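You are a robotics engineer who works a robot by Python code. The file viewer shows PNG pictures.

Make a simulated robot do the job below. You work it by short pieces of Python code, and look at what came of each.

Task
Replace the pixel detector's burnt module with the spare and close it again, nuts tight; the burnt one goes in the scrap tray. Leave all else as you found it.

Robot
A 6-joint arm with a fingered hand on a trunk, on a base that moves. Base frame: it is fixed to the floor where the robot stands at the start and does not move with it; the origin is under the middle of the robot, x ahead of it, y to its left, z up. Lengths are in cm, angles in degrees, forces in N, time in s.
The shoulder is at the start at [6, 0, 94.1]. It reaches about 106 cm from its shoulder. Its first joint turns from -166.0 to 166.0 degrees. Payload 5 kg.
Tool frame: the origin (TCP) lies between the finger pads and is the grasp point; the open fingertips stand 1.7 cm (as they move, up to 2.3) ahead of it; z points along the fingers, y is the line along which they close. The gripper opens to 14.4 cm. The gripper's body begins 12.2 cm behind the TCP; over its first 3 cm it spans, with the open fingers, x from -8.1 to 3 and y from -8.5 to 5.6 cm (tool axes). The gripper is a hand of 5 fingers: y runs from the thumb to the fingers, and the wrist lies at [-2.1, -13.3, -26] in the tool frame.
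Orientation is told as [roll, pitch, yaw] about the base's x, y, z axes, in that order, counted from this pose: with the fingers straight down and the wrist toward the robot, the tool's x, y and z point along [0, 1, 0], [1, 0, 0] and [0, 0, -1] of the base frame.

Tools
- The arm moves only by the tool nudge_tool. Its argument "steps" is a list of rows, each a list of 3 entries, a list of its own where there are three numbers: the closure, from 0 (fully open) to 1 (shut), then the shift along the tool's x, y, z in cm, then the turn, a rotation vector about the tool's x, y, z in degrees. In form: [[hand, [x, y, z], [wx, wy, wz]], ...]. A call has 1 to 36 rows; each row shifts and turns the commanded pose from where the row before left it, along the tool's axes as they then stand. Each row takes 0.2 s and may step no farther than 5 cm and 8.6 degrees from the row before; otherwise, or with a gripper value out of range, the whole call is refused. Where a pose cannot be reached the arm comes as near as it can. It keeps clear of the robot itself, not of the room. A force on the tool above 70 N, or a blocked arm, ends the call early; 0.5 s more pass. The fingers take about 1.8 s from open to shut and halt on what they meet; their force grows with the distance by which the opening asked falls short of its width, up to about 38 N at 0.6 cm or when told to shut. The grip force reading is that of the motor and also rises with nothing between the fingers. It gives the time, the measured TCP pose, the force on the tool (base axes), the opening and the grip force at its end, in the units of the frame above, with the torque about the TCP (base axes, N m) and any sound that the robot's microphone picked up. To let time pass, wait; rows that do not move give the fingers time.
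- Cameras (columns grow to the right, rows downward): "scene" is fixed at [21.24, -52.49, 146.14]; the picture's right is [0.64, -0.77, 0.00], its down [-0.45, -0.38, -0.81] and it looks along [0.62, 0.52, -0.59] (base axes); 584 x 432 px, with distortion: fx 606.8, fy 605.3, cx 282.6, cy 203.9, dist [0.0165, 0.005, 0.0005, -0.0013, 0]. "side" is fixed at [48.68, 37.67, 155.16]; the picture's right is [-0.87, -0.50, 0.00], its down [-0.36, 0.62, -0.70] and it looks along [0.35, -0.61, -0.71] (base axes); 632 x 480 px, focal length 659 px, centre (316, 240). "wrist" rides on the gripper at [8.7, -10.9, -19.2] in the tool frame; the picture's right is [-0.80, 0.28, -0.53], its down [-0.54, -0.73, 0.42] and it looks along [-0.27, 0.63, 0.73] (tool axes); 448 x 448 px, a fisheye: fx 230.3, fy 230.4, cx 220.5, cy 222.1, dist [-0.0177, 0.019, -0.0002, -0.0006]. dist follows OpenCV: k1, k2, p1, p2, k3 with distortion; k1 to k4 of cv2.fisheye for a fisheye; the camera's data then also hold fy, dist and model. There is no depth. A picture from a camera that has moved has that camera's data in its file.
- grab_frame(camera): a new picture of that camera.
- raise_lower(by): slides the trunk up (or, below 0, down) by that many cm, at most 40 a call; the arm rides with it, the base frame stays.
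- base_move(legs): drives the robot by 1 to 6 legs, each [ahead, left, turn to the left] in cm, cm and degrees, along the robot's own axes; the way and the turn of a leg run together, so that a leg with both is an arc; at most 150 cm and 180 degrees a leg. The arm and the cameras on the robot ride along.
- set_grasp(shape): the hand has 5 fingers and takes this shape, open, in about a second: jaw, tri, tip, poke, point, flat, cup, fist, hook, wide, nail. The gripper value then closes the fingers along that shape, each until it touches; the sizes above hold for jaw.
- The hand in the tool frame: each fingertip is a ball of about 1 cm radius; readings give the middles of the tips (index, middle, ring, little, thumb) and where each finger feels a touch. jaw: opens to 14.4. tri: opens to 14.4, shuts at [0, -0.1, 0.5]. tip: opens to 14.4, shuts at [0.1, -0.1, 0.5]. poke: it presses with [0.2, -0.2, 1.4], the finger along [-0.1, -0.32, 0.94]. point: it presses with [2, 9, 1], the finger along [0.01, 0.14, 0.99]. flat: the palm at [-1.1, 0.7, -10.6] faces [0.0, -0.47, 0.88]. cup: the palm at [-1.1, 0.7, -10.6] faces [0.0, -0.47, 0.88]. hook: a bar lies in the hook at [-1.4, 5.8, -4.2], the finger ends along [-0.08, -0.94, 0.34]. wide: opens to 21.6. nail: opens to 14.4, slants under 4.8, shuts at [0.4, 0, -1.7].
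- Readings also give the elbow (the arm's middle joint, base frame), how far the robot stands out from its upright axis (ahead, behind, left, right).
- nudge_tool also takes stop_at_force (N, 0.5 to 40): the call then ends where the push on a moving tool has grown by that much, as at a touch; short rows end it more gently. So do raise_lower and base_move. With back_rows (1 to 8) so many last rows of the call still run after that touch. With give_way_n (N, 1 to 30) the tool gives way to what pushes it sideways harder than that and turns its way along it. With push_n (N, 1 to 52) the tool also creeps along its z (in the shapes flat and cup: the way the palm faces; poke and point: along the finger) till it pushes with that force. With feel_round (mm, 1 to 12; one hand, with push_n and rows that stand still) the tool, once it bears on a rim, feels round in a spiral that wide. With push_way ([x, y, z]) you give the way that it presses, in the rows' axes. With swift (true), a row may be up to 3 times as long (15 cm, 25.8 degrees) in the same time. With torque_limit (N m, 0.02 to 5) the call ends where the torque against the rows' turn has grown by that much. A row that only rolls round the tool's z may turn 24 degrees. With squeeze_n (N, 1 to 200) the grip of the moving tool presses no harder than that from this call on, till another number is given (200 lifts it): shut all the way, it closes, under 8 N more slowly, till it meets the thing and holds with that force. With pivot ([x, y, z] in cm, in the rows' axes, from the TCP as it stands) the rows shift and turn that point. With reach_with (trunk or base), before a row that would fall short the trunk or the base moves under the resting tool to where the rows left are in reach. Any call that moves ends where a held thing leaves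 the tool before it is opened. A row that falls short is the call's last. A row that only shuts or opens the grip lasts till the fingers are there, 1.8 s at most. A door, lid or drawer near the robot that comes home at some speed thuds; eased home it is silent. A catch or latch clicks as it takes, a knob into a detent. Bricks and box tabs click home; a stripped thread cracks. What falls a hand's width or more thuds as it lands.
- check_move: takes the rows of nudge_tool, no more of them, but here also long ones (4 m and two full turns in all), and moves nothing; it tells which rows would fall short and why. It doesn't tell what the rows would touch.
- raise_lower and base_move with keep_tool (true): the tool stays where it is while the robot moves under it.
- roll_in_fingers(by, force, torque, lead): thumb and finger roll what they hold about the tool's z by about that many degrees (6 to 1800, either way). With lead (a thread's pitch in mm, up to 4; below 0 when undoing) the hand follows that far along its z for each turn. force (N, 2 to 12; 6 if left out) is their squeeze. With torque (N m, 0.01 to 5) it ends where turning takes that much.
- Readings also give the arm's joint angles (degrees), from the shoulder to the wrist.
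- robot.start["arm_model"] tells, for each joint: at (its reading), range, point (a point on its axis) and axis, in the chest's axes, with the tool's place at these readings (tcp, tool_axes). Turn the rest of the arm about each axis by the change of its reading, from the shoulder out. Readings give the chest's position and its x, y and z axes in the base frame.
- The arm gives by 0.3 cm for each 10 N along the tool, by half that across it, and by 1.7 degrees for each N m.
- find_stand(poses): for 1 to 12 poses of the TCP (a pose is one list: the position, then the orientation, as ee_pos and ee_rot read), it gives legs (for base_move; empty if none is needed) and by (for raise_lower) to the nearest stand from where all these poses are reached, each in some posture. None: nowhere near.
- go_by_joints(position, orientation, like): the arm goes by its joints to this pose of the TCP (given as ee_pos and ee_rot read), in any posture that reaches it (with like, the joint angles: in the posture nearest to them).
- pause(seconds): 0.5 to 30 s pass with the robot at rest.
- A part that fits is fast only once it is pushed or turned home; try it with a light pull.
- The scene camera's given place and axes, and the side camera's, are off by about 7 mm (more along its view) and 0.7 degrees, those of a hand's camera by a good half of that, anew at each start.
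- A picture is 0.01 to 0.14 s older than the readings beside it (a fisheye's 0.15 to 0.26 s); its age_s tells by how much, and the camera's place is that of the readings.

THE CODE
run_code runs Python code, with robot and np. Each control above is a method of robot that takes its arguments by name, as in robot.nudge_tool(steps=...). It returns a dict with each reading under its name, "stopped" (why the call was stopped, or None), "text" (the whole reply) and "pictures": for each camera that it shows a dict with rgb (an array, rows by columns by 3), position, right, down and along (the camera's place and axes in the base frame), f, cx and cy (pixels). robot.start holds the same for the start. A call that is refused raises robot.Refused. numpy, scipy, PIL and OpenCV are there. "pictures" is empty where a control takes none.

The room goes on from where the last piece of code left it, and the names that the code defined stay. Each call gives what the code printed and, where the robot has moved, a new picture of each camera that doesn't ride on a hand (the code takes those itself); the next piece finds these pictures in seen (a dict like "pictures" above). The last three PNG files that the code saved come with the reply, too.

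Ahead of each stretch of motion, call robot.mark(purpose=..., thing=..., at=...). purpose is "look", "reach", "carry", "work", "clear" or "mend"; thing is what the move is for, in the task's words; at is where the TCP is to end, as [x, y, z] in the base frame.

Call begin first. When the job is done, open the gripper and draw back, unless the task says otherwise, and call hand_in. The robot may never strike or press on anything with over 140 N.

Request:
begin()

```text
The code runs in /workdir/runs/start0.
clock: 0.0
ee_pos: [53.23, 7.83, 103.77]
ee_rot: [0.1, 0.0, 0.0]
force: [0.5, 0.5, 1.3]
torque: [-0.01, -0.02, 0.0]
opening: 14.36
grip_force: 0.1
shape: jaw
fingertips: [[0.83, 8.07, 0.49], [-1.5, 8.18, 0.61], [-3.87, 8.28, 0.06], [-6.13, 7.98, -2.66], [0.02, -8.31, 0.25]]
joint angles: [-9.6, -17.4, 0.0, 111.7, -22.9, 57.6, -2.7]
elbow: [-0.52, -1.21, 129.11]
trunk travel left (down, up): [-35.0, 24.0]
robot x, y, heading: [-0.21, -0.01, 0.1]
stands out: [64.0, 31.9, 31.9, 31.9]
chest position: [0.08, -0.0, 94.03]
chest axes: [[1.0, 0.0, -0.0004], [0.0, 1.0, -0.0005], [0.0004, 0.0005, 1.0]]
at 0 s; pictures: scene, side
```

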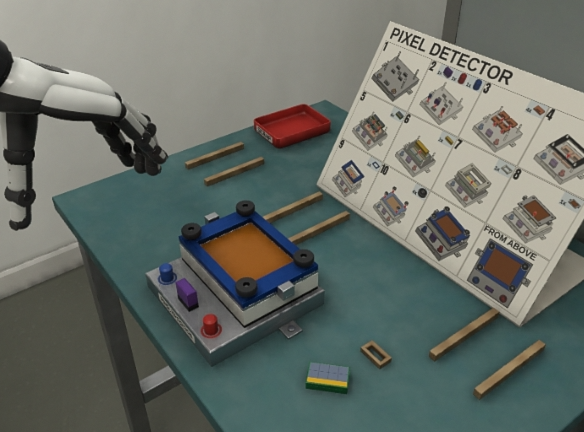

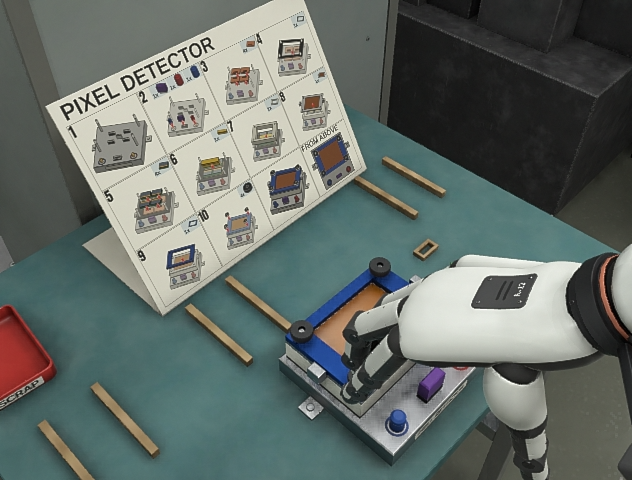

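```python
import numpy as np, cv2
from PIL import Image
print(robot.start.keys())
for k,v in robot.start.items():
    if k not in('pictures','text'): print(k,v)
for c,p in robot.start['pictures'].items():
    print(c,{k:v for k,v in p.items() if k!='rgb'})
def save(im,name,s=1,box=None):
    if box: im=im[box[1]:box[3],box[0]:box[2]]
    im=cv2.resize(im,None,fx=s,fy=s,interpolation=cv2.INTER_CUBIC)
    Image.fromarray(im).save(name)
w=robot.grab_frame(camera='wrist')
print(w['text'])
W0=w['pictures']['wrist']
print({k:v for k,v in W0.items() if k!='rgb'})
save(W0['rgb'],'w.png',2)
S0=robot.start['pictures']['scene'];D0=robot.start['pictures']['side']
save(S0['rgb'],'a.png',4,(310,10,584,330))
save(D0['rgb'],'b.png',4,(40,0,380,320))
```

```text
dict_keys(['stopped', 'text', 'clock', 'ee_pos', 'ee_rot', 'force', 'torque', 'opening', 'grip_force', 'shape', 'fingertips', 'joint angles', 'elbow', 'trunk travel left (down, up)', 'robot x, y, heading', 'stands out', 'chest position', 'chest axes', 'pictures', 'arm_model'])
stopped None
clock 0.0
ee_pos [53.23, 7.83, 103.77]
ee_rot [0.1, 0.0, 0.0]
force [0.5, 0.5, 1.3]
torque [-0.01, -0.02, 0.0]
opening 14.36
grip_force 0.1
shape jaw
fingertips [[0.83, 8.07, 0.49], [-1.5, 8.18, 0.61], [-3.87, 8.28, 0.06], [-6.13, 7.98, -2.66], [0.02, -8.31, 0.25]]
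joint angles [-9.6, -17.4, 0.0, 111.7, -22.9, 57.6, -2.7]
elbow [-0.52, -1.21, 129.11]
trunk travel left (down, up) [-35.0, 24.0]
robot x, y, heading [-0.21, -0.01, 0.1]
stands out [64.0, 31.9, 31.9, 31.9]
chest position [0.08, -0.0, 94.03]
chest axes [[1.0, 0.0, -0.0004], [0.0, 1.0, -0.0005], [0.0004, 0.0005, 1.0]]
arm_model {'at': [-9.59, -17.4, 0.0, 111.75, -22.93, 57.55, -2.72], 'range': [[-164.0, 164.0], [-84.0, 118.0], [0.0, 0.0], [2.0, 147.0], [-164.0, 164.0], [-164.0, 164.0], [-172.0, 172.0]], 'point': [[5.97, -0.04, -17.14], [5.96, -0.05, 0.03], [2.83, -0.58, 10.15], [-0.79, -1.21, 34.95], [12.41, 1.02, 37.86], [39.84, 5.66, 35.76], [44.05, 5.66, 30.17]], 'axis': [[0.0004, 0.0005, -1.0], [-0.1666, 0.986, 0.0005], [0.0, 0.0, 0.0], [-0.1666, 0.986, 0.0005], [0.9832, 0.1662, -0.0754], [0.3338, 0.8654, -0.3738], [0.6022, 0.0009, -0.7983]], 'slides': [False, False, False, False, False, False, False], 'tcp': [53.18, 7.81, 9.74], 'tool_axes': [[-0.0003, 1.0, 0.0009], [1.0, 0.0003, 0.0005], [0.0005, 0.0009, -1.0]]}
scene {'position': array([ 21.24, -52.49, 146.14]), 'right': array([ 0.6408, -0.7677,  0.    ]), 'down': array([-0.452 , -0.3773, -0.8083]), 'along': array([ 0.6205,  0.518 , -0.5888]), 'f': 606.8, 'cx': 282.6, 'cy': 203.9, 'fy': 605.3, 'dist': array([ 0.0165,  0.005 ,  0.0005, -0.0013,  0.    ]), 'model': 'radial', 'age_s': 0.051}
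wrist {'position': array([ 42.41,  16.73, 122.9 ]), 'right': array([ 0.2846, -0.7958,  0.5345]), 'down': array([-0.7259, -0.5431, -0.4221]), 'along': array([ 0.6262, -0.2679, -0.7322]), 'f': 230.3, 'cx': 220.5, 'cy': 222.1, 'fy': 230.4, 'dist': array([-0.0177,  0.019 , -0.0002, -0.0006]), 'model': 'fisheye', 'age_s': 0.197}
side {'position': array([ 48.68,  37.67, 155.16]), 'right': array([-0.8655, -0.501 ,  0.    ]), 'down': array([-0.3569,  0.6167, -0.7017]), 'along': array([ 0.3515, -0.6073, -0.7125]), 'f': 659.4, 'cx': 316.0, 'cy': 240.0, 'age_s': 0.023}
taken
{'position': array([ 42.41,  16.73, 122.9 ]), 'right': array([ 0.2846, -0.7958,  0.5345]), 'down': array([-0.7259, -0.5431, -0.4221]), 'along': array([ 0.6262, -0.2679, -0.7322]), 'f': 230.3, 'cx': 220.5, 'cy': 222.1, 'fy': 230.4, 'dist': array([-0.0177,  0.019 , -0.0002, -0.0006]), 'model': 'fisheye', 'age_s': 0.197}
at 0 s; pictures: w.png, a.png, b.png
```

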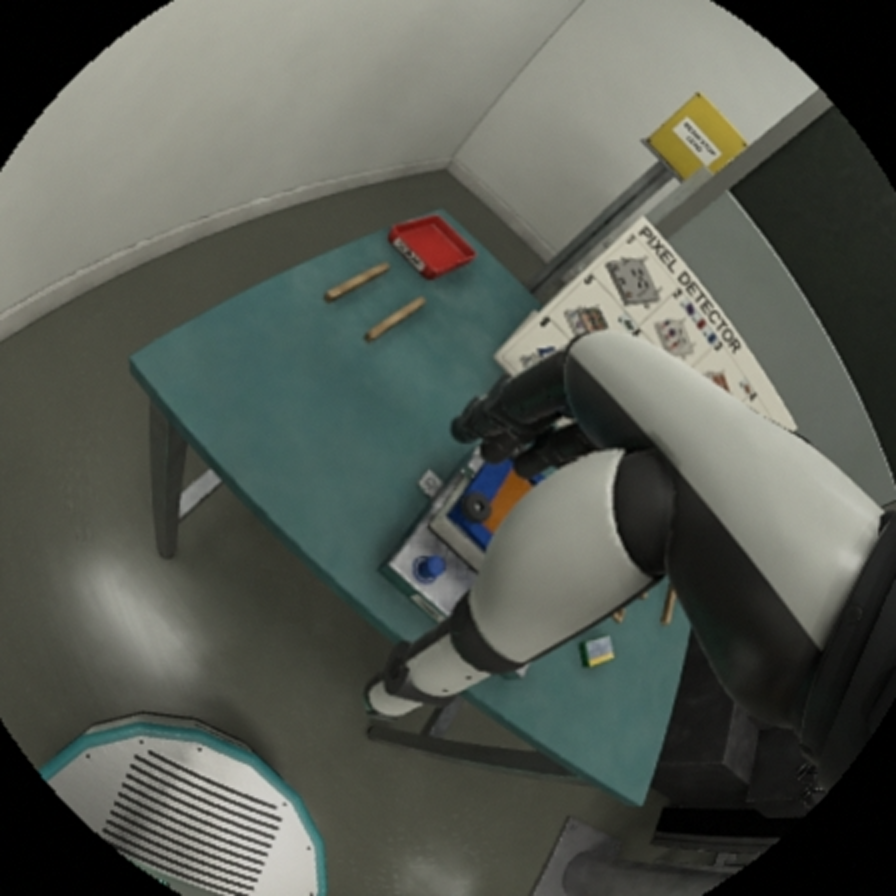

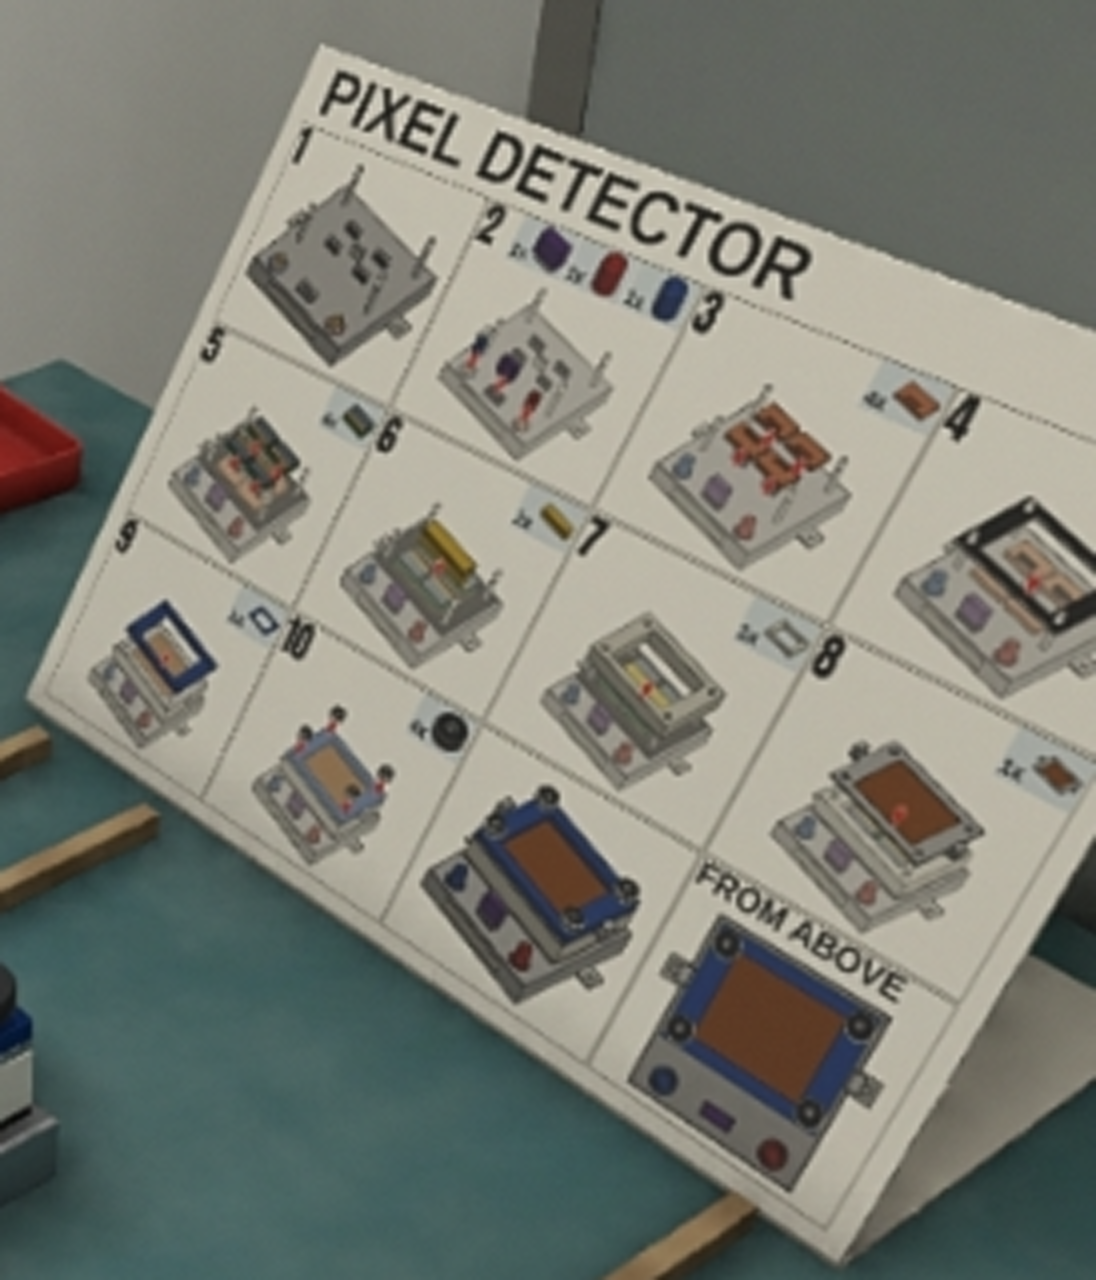

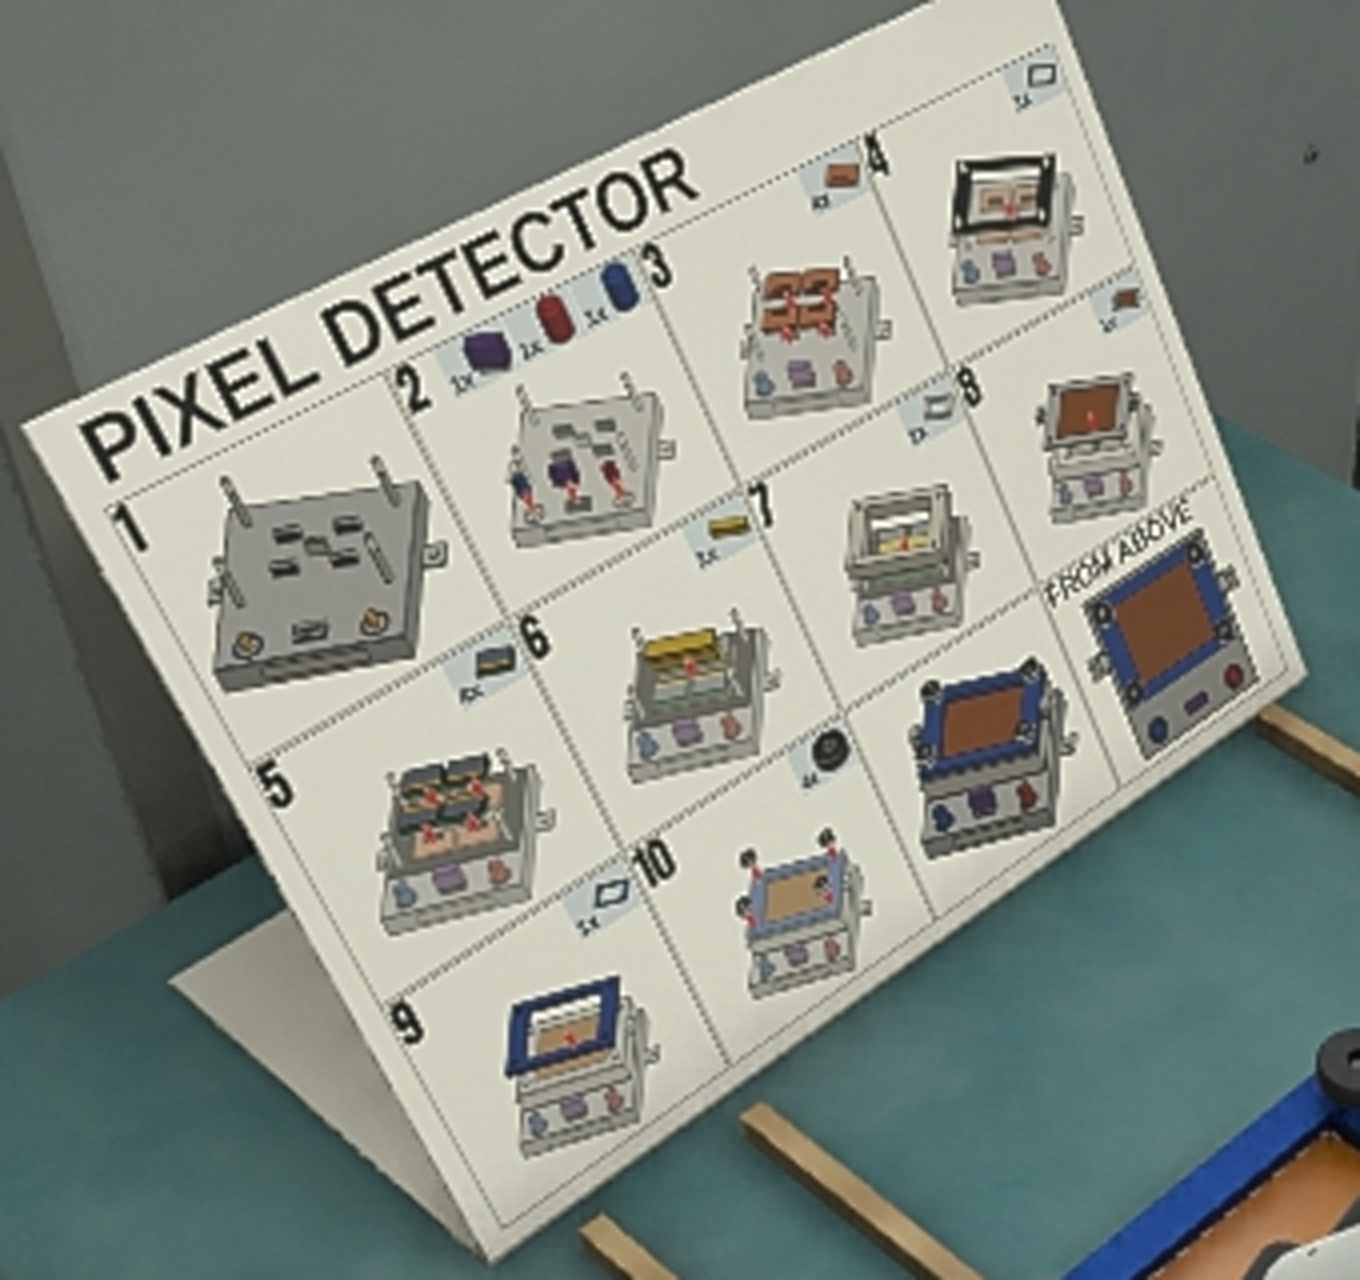

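```python
def avg(cam,n=8):
    ps=[robot.grab_frame(camera=cam)['pictures'][cam] for i in range(n)]
    p=dict(ps[-1]); p['rgb']=np.mean([q['rgb'].astype(float) for q in ps],0).round().astype(np.uint8)
    return p
S0=avg('scene',12);D0=avg('side',12);W0=avg('wrist',8)
save(S0['rgb'],'a.png',5,(135,180,405,410))
save(D0['rgb'],'b.png',5,(265,225,495,470))
# rectify board
def rect(im,src,size=(1600,1200)):
    H=cv2.getPerspectiveTransform(np.float32(src),np.float32([[0,0],[size[0],0],size,[0,size[1]]]))
    return cv2.warpPerspective(im,H,size,flags=cv2.INTER_LANCZOS4)
r=rect(D0['rgb'],[[45,105],[298,-14],[367,169],[162,316]])
Image.fromarray(r).save('c.png')
```

```text
at 0 s; pictures: a.png, b.png, c.png
```

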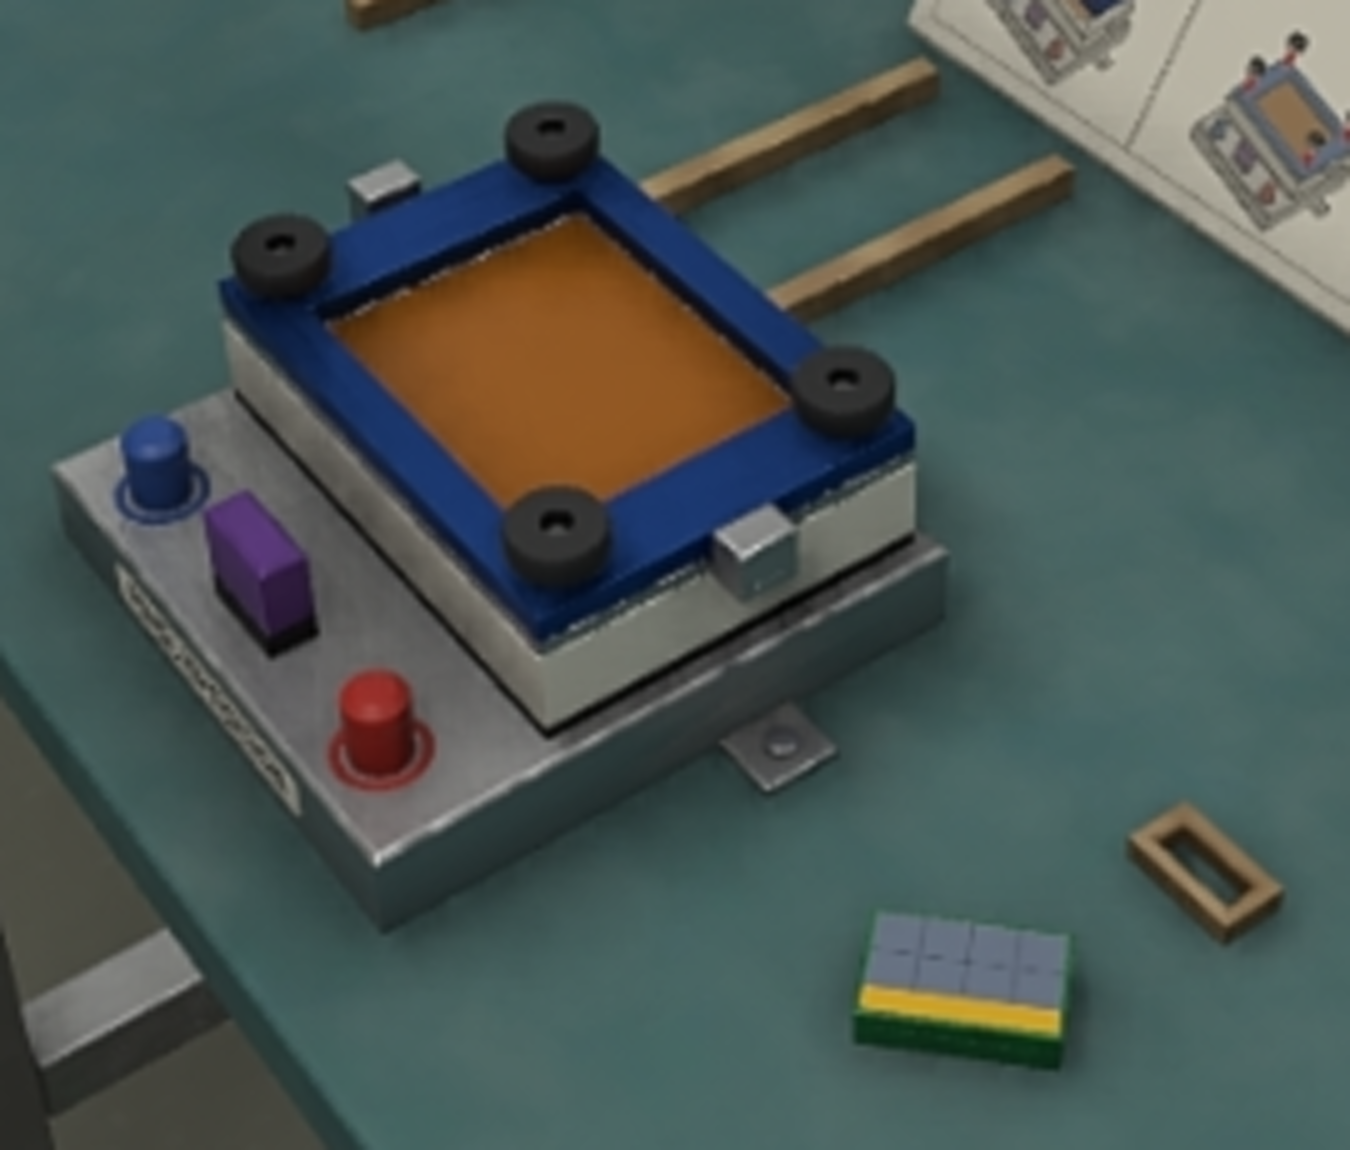

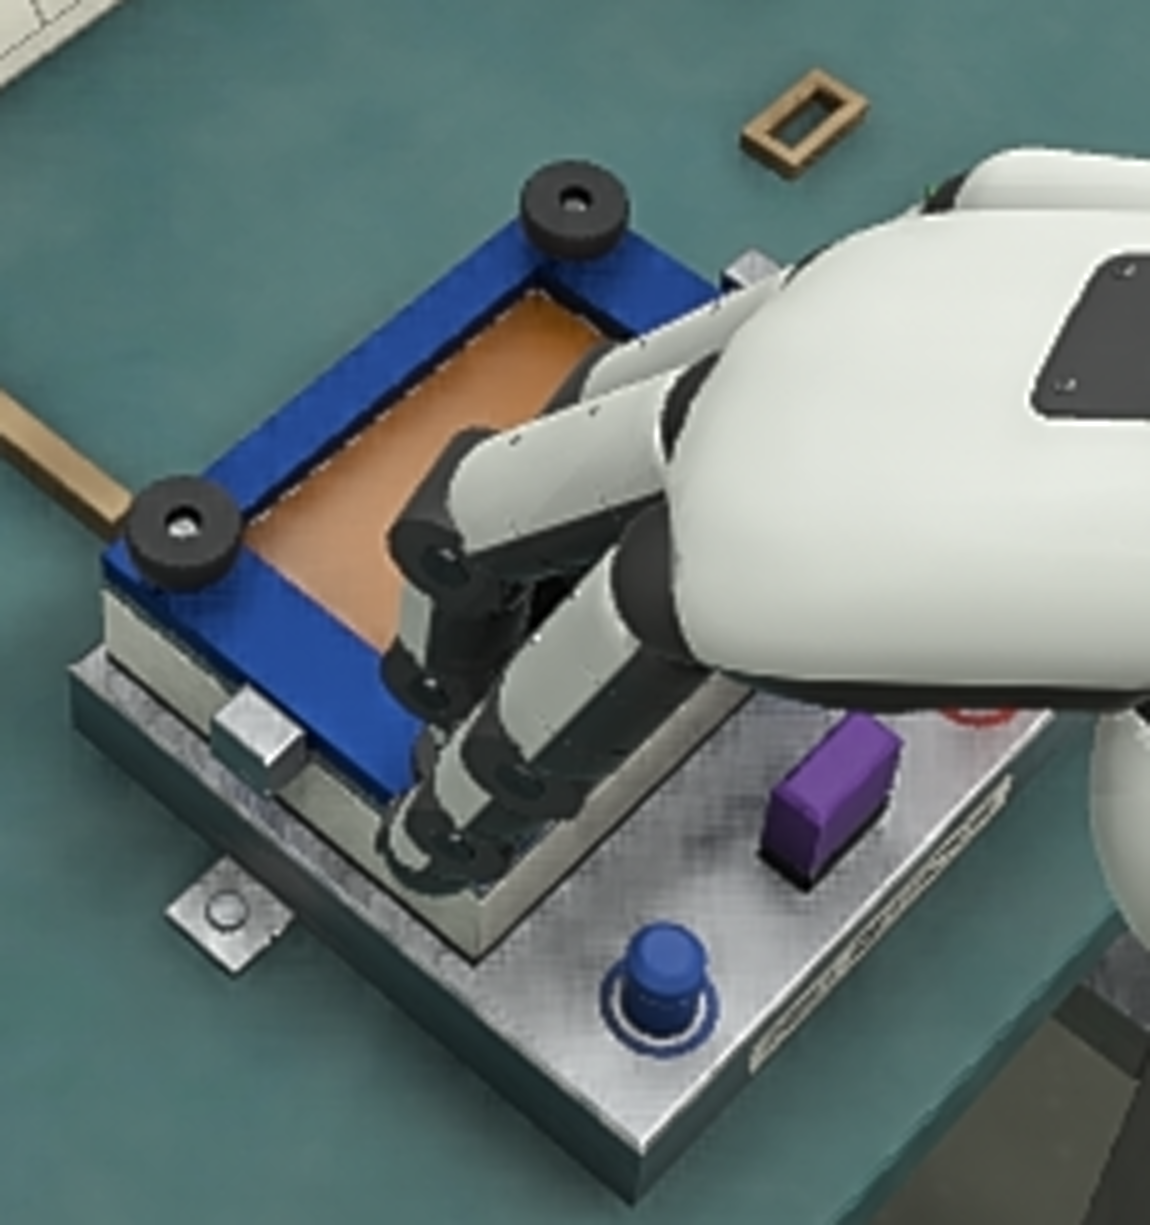

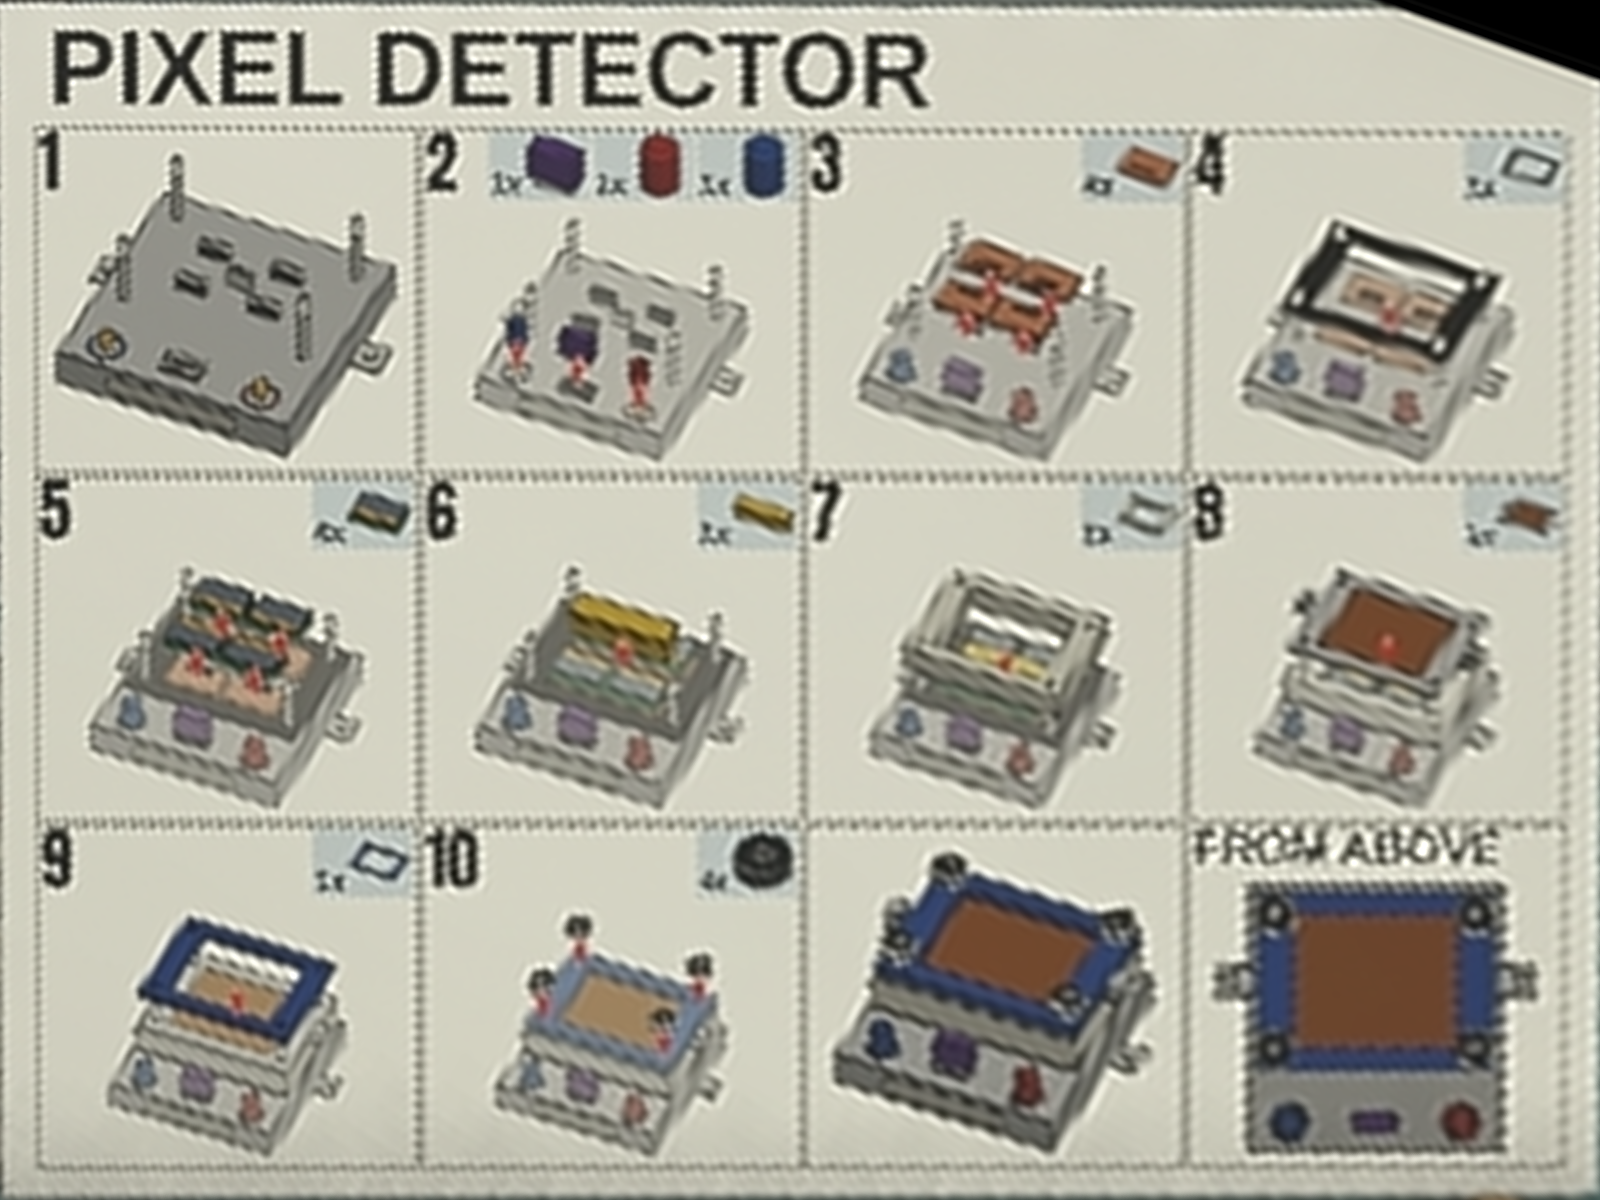

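```python
from scipy.spatial.transform import Rotation as Rot
from scipy.optimize import least_squares
np.set_printoptions(precision=2,suppress=True,linewidth=150)
def camR(p): 
    R=np.array([p['right'],p['down'],p['along']]).T
    u,s,vt=np.linalg.svd(R); return u@vt
def K(p): return np.array([[p['f'],0,p['cx']],[0,p.get('fy',p['f']),p['cy']],[0,0,1.]])
def proj(p,X):
    X=np.atleast_2d(np.array(X,float)); Xc=(X-p['position'])@camR(p)
    if p.get('model')=='fisheye':
        r=np.hypot(Xc[:,0],Xc[:,1]); th=np.arctan2(r,Xc[:,2]); k=p['dist']
        td=th*(1+k[0]*th**2+k[1]*th**4+k[2]*th**6+k[3]*th**8)
        return np.c_[p['f']*td*Xc[:,0]/r+p['cx'],p['fy']*td*Xc[:,1]/r+p['cy']]
    d=p.get('dist',np.zeros(5))
    return cv2.projectPoints(Xc,np.zeros(3),np.zeros(3),K(p),np.array(d,float))[0][:,0]
def ray(p,uv):
    uv=np.array(uv,float)
    if p.get('model')=='fisheye':
        x=(uv[0]-p['cx'])/p['f'];y=(uv[1]-p['cy'])/p['fy'];td=np.hypot(x,y);th=td;k=p['dist']
        for i in range(20): th=td/(1+k[0]*th**2+k[1]*th**4+k[2]*th**6+k[3]*th**8)
        d=np.array([np.sin(th)*x/td,np.sin(th)*y/td,np.cos(th)])
    else:
        q=cv2.undistortPoints(uv.reshape(1,1,2),K(p),np.array(p.get('dist',np.zeros(5)),float))[0,0]
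        d=np.array([q[0],q[1],1.])
    d=camR(p)@d; return d/np.linalg.norm(d)
def onz(p,uv,z):
    d=ray(p,uv); return p['position']+d*(z-p['position'][2])/d[2]
def tri(*obs):
    A=np.zeros((3,3));b=np.zeros(3)
    for p,uv in obs:
        d=ray(p,uv);M=np.eye(3)-np.outer(d,d);A+=M;b+=M@p['position']
    X=np.linalg.solve(A,b)
    return X,[float(np.linalg.norm(np.cross(X-p['position'],ray(p,uv)))) for p,uv in obs]
def un(uv,o,s): return np.array(o)+(np.array(uv,float)+.5)/s-.5
sa=lambda *u:un(u,(135,180),5); sb=lambda *u:un(u,(265,225),5)
pairs={'nutA':(sa(551,127),sb(184,520)),'nutC':(sa(843,378),sb(574,199)),'tabL':(sa(384,180),sb(258,722)),
'baseNL':(sa(53,467),sb(640,1148)),'blue':(sa(155,436),sb(666,955)),
'h1':(sa(1283,888),sb(817,68)),'h2':(sa(1226,922),sb(870,102)),'h3':(sa(1128,845),sb(793,160)),'h4':(sa(1185,803),sb(741,130)),
'boardBL':((317,184.5),(162,316)),'boardTL':((390,21),(45,105)),'boardBR':((520,326),(367,169))}
for k,(a,b) in pairs.items(): print(k,*tri((S0,a),(D0,b)))
save(S0['rgb'],'a.png',3); save(D0['rgb'],'b.png',3)
```

```text
nutA [73.4  -1.74 93.15] [0.08235428504700301, 0.08235428504698998]
nutC [ 70.03 -15.4   93.15] [0.07325873944973697, 0.07325873944972314]
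tabL [69.55  1.47 91.87] [0.094990831453831, 0.09499083145385684]
baseNL [58.34  3.96 86.87] [0.15399108074469006, 0.1539910807446877]
blue [59.53  0.62 89.12] [0.10640382843864664, 0.10640382843866951]
h1 [ 68.89 -30.6   85.27] [0.0020557758924870067, 0.002055775892490879]
h2 [ 67.   -30.08  85.29] [0.030854830875761, 0.030854830875751867]
h3 [ 67.86 -26.77  85.12] [0.18397544734820914, 0.18397544734821533]
h4 [ 69.77 -27.14  85.2 ] [0.05363886881066789, 0.0536388688106548]
boardBL [94.2   0.46 84.85] [0.09222382164855146, 0.09222382164850196]
boardTL [108.48  -2.77 111.57] [0.004156012350679892, 0.0041560123506883895]
boardBR [ 84.39 -40.9   85.07] [0.16703683100213199, 0.16703683100213398]
at 0 s; pictures: a.png, b.png
```

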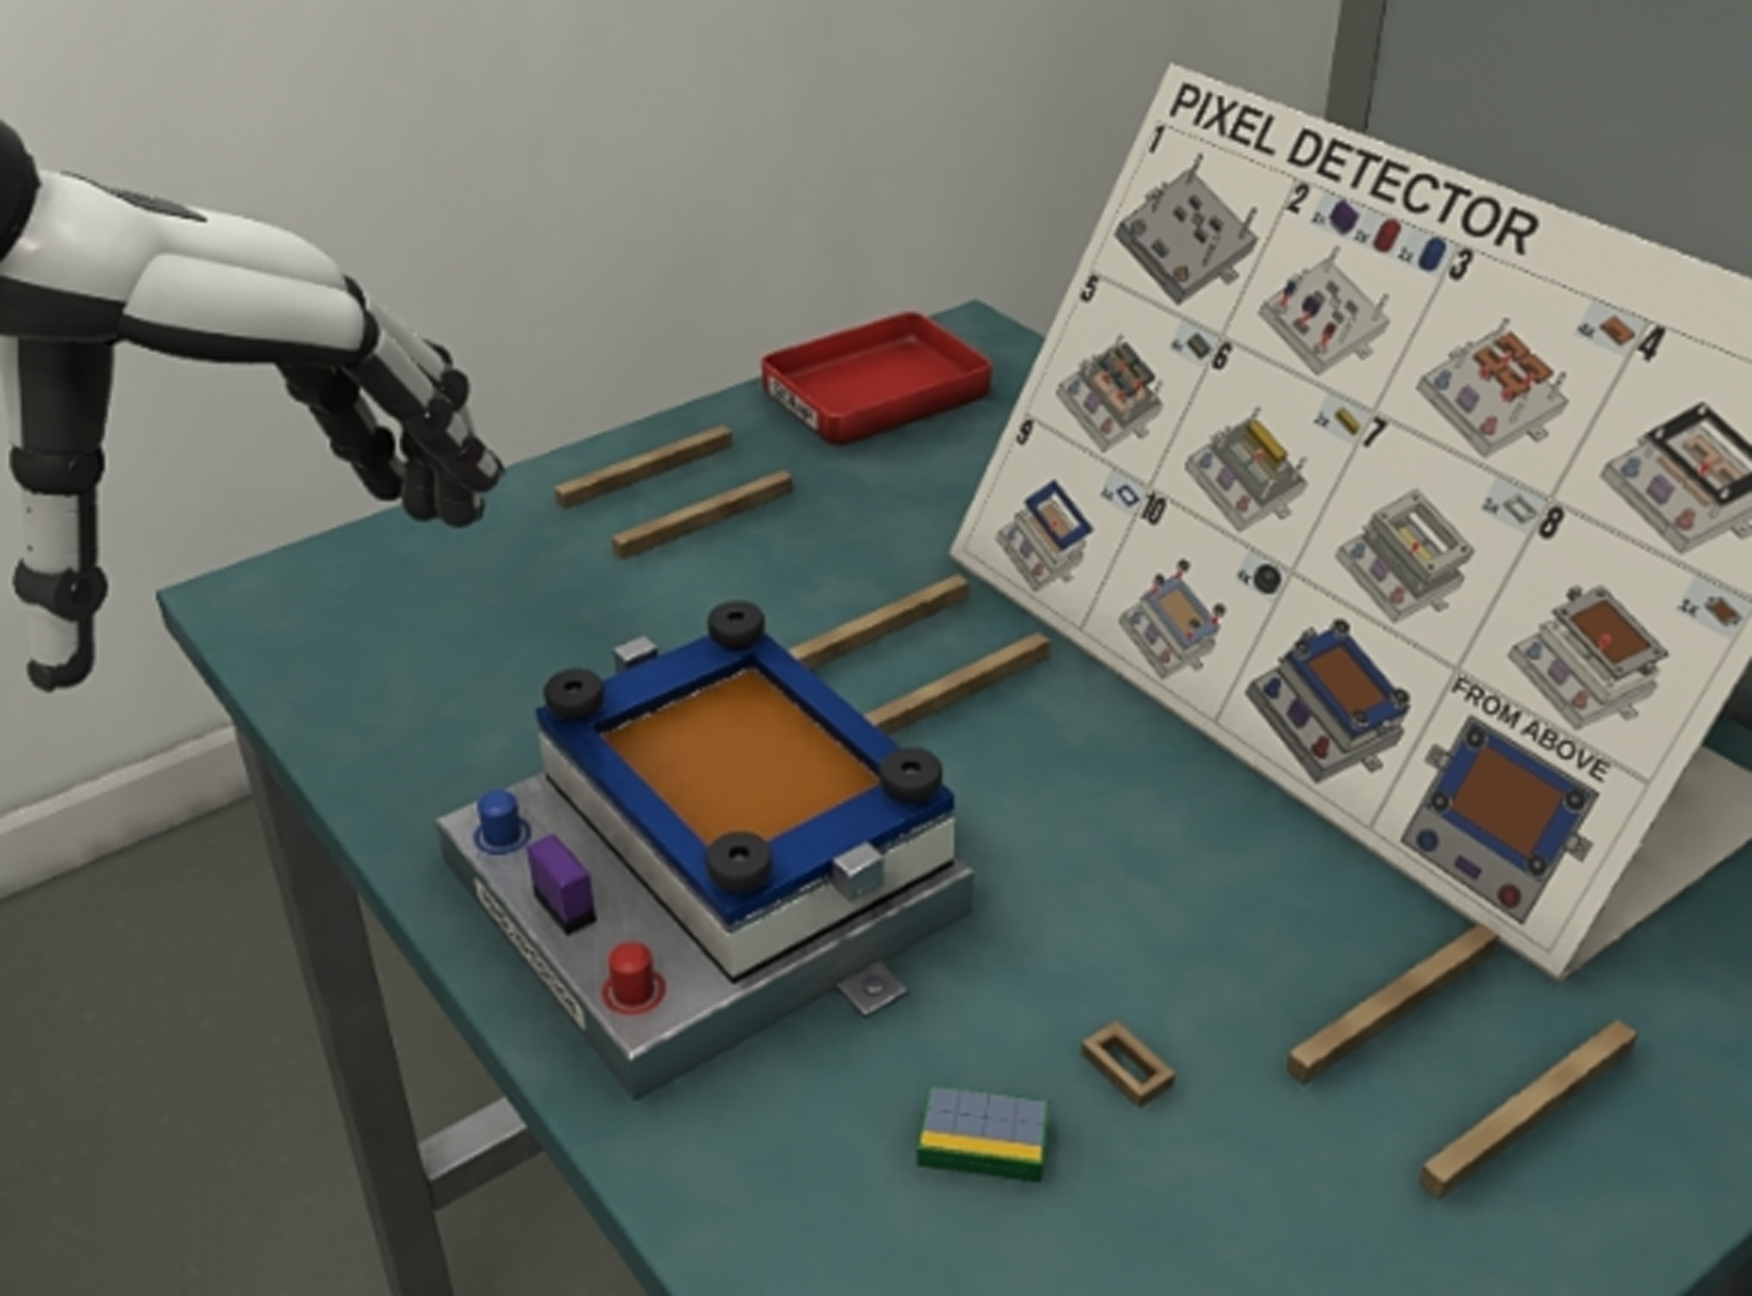

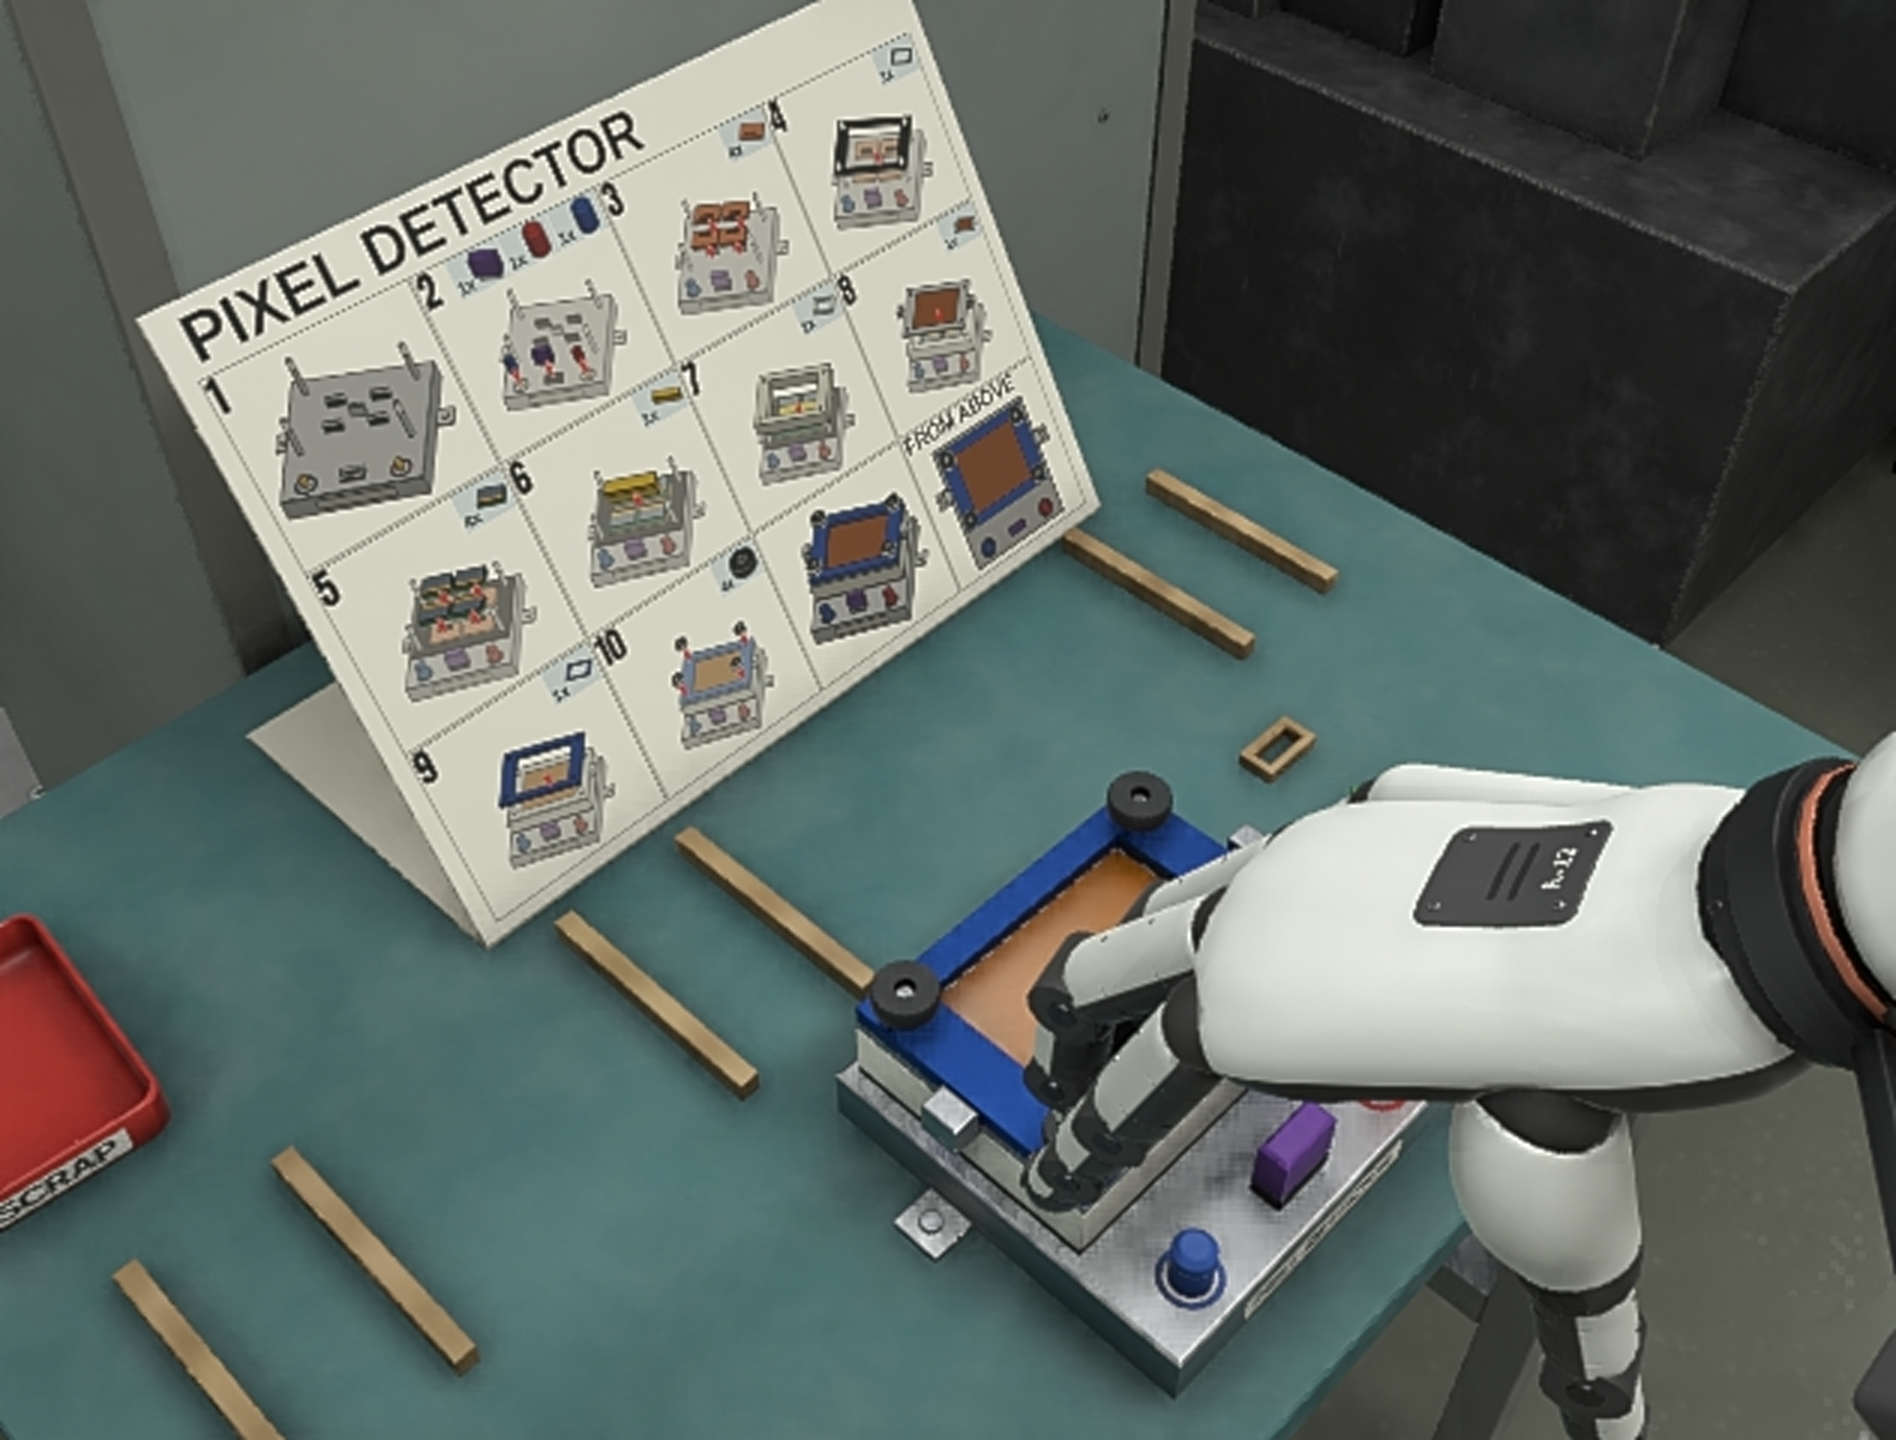

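```python
def zoom(p,box,s,name,pts=None,grid=10,gamma=1.0,lines=None):
    im=p['rgb'][box[1]:box[3],box[0]:box[2]]
    if gamma!=1: im=(255*(im/255.)**gamma).astype(np.uint8)
    im=cv2.resize(im,None,fx=s,fy=s,interpolation=cv2.INTER_CUBIC).copy()
    f=lambda u:((np.array(u)-box[:2]+.5)*s-.5)
    if grid:
        for x in range((box[0]//grid+1)*grid,box[2],grid):
            X=int(round(f([x,0])[0])); cv2.line(im,(X,0),(X,8),(255,255,0),1); cv2.putText(im,str(x),(X-12,20),0,.4,(255,255,0),1)
        for y in range((box[1]//grid+1)*grid,box[3],grid):
            Y=int(round(f([0,y])[1])); cv2.line(im,(0,Y),(8,Y),(255,255,0),1); cv2.putText(im,str(y),(10,Y+4),0,.4,(255,255,0),1)
    if pts is not None:
        for u in proj(p,pts):
            q=f(u); cv2.drawMarker(im,(int(round(q[0])),int(round(q[1]))),(255,0,255),cv2.MARKER_CROSS,9,1)
    if lines is not None:
        for L in lines:
            q=f(proj(p,L)); cv2.polylines(im,[np.round(q*16).astype(np.int32)],False,(0,255,0),1,cv2.LINE_AA,4)
    if name: Image.fromarray(im).save(name)
    return im
zoom(S0,(220,240,335,345),12,'a.png',gamma=.7)
zoom(S0,(140,192,270,300),11,'b.png',gamma=.7)
zoom(D0,(272,310,375,430),11,'c.png',gamma=.7)
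```

```text
at 0 s; pictures: a.png, b.png, c.png
```

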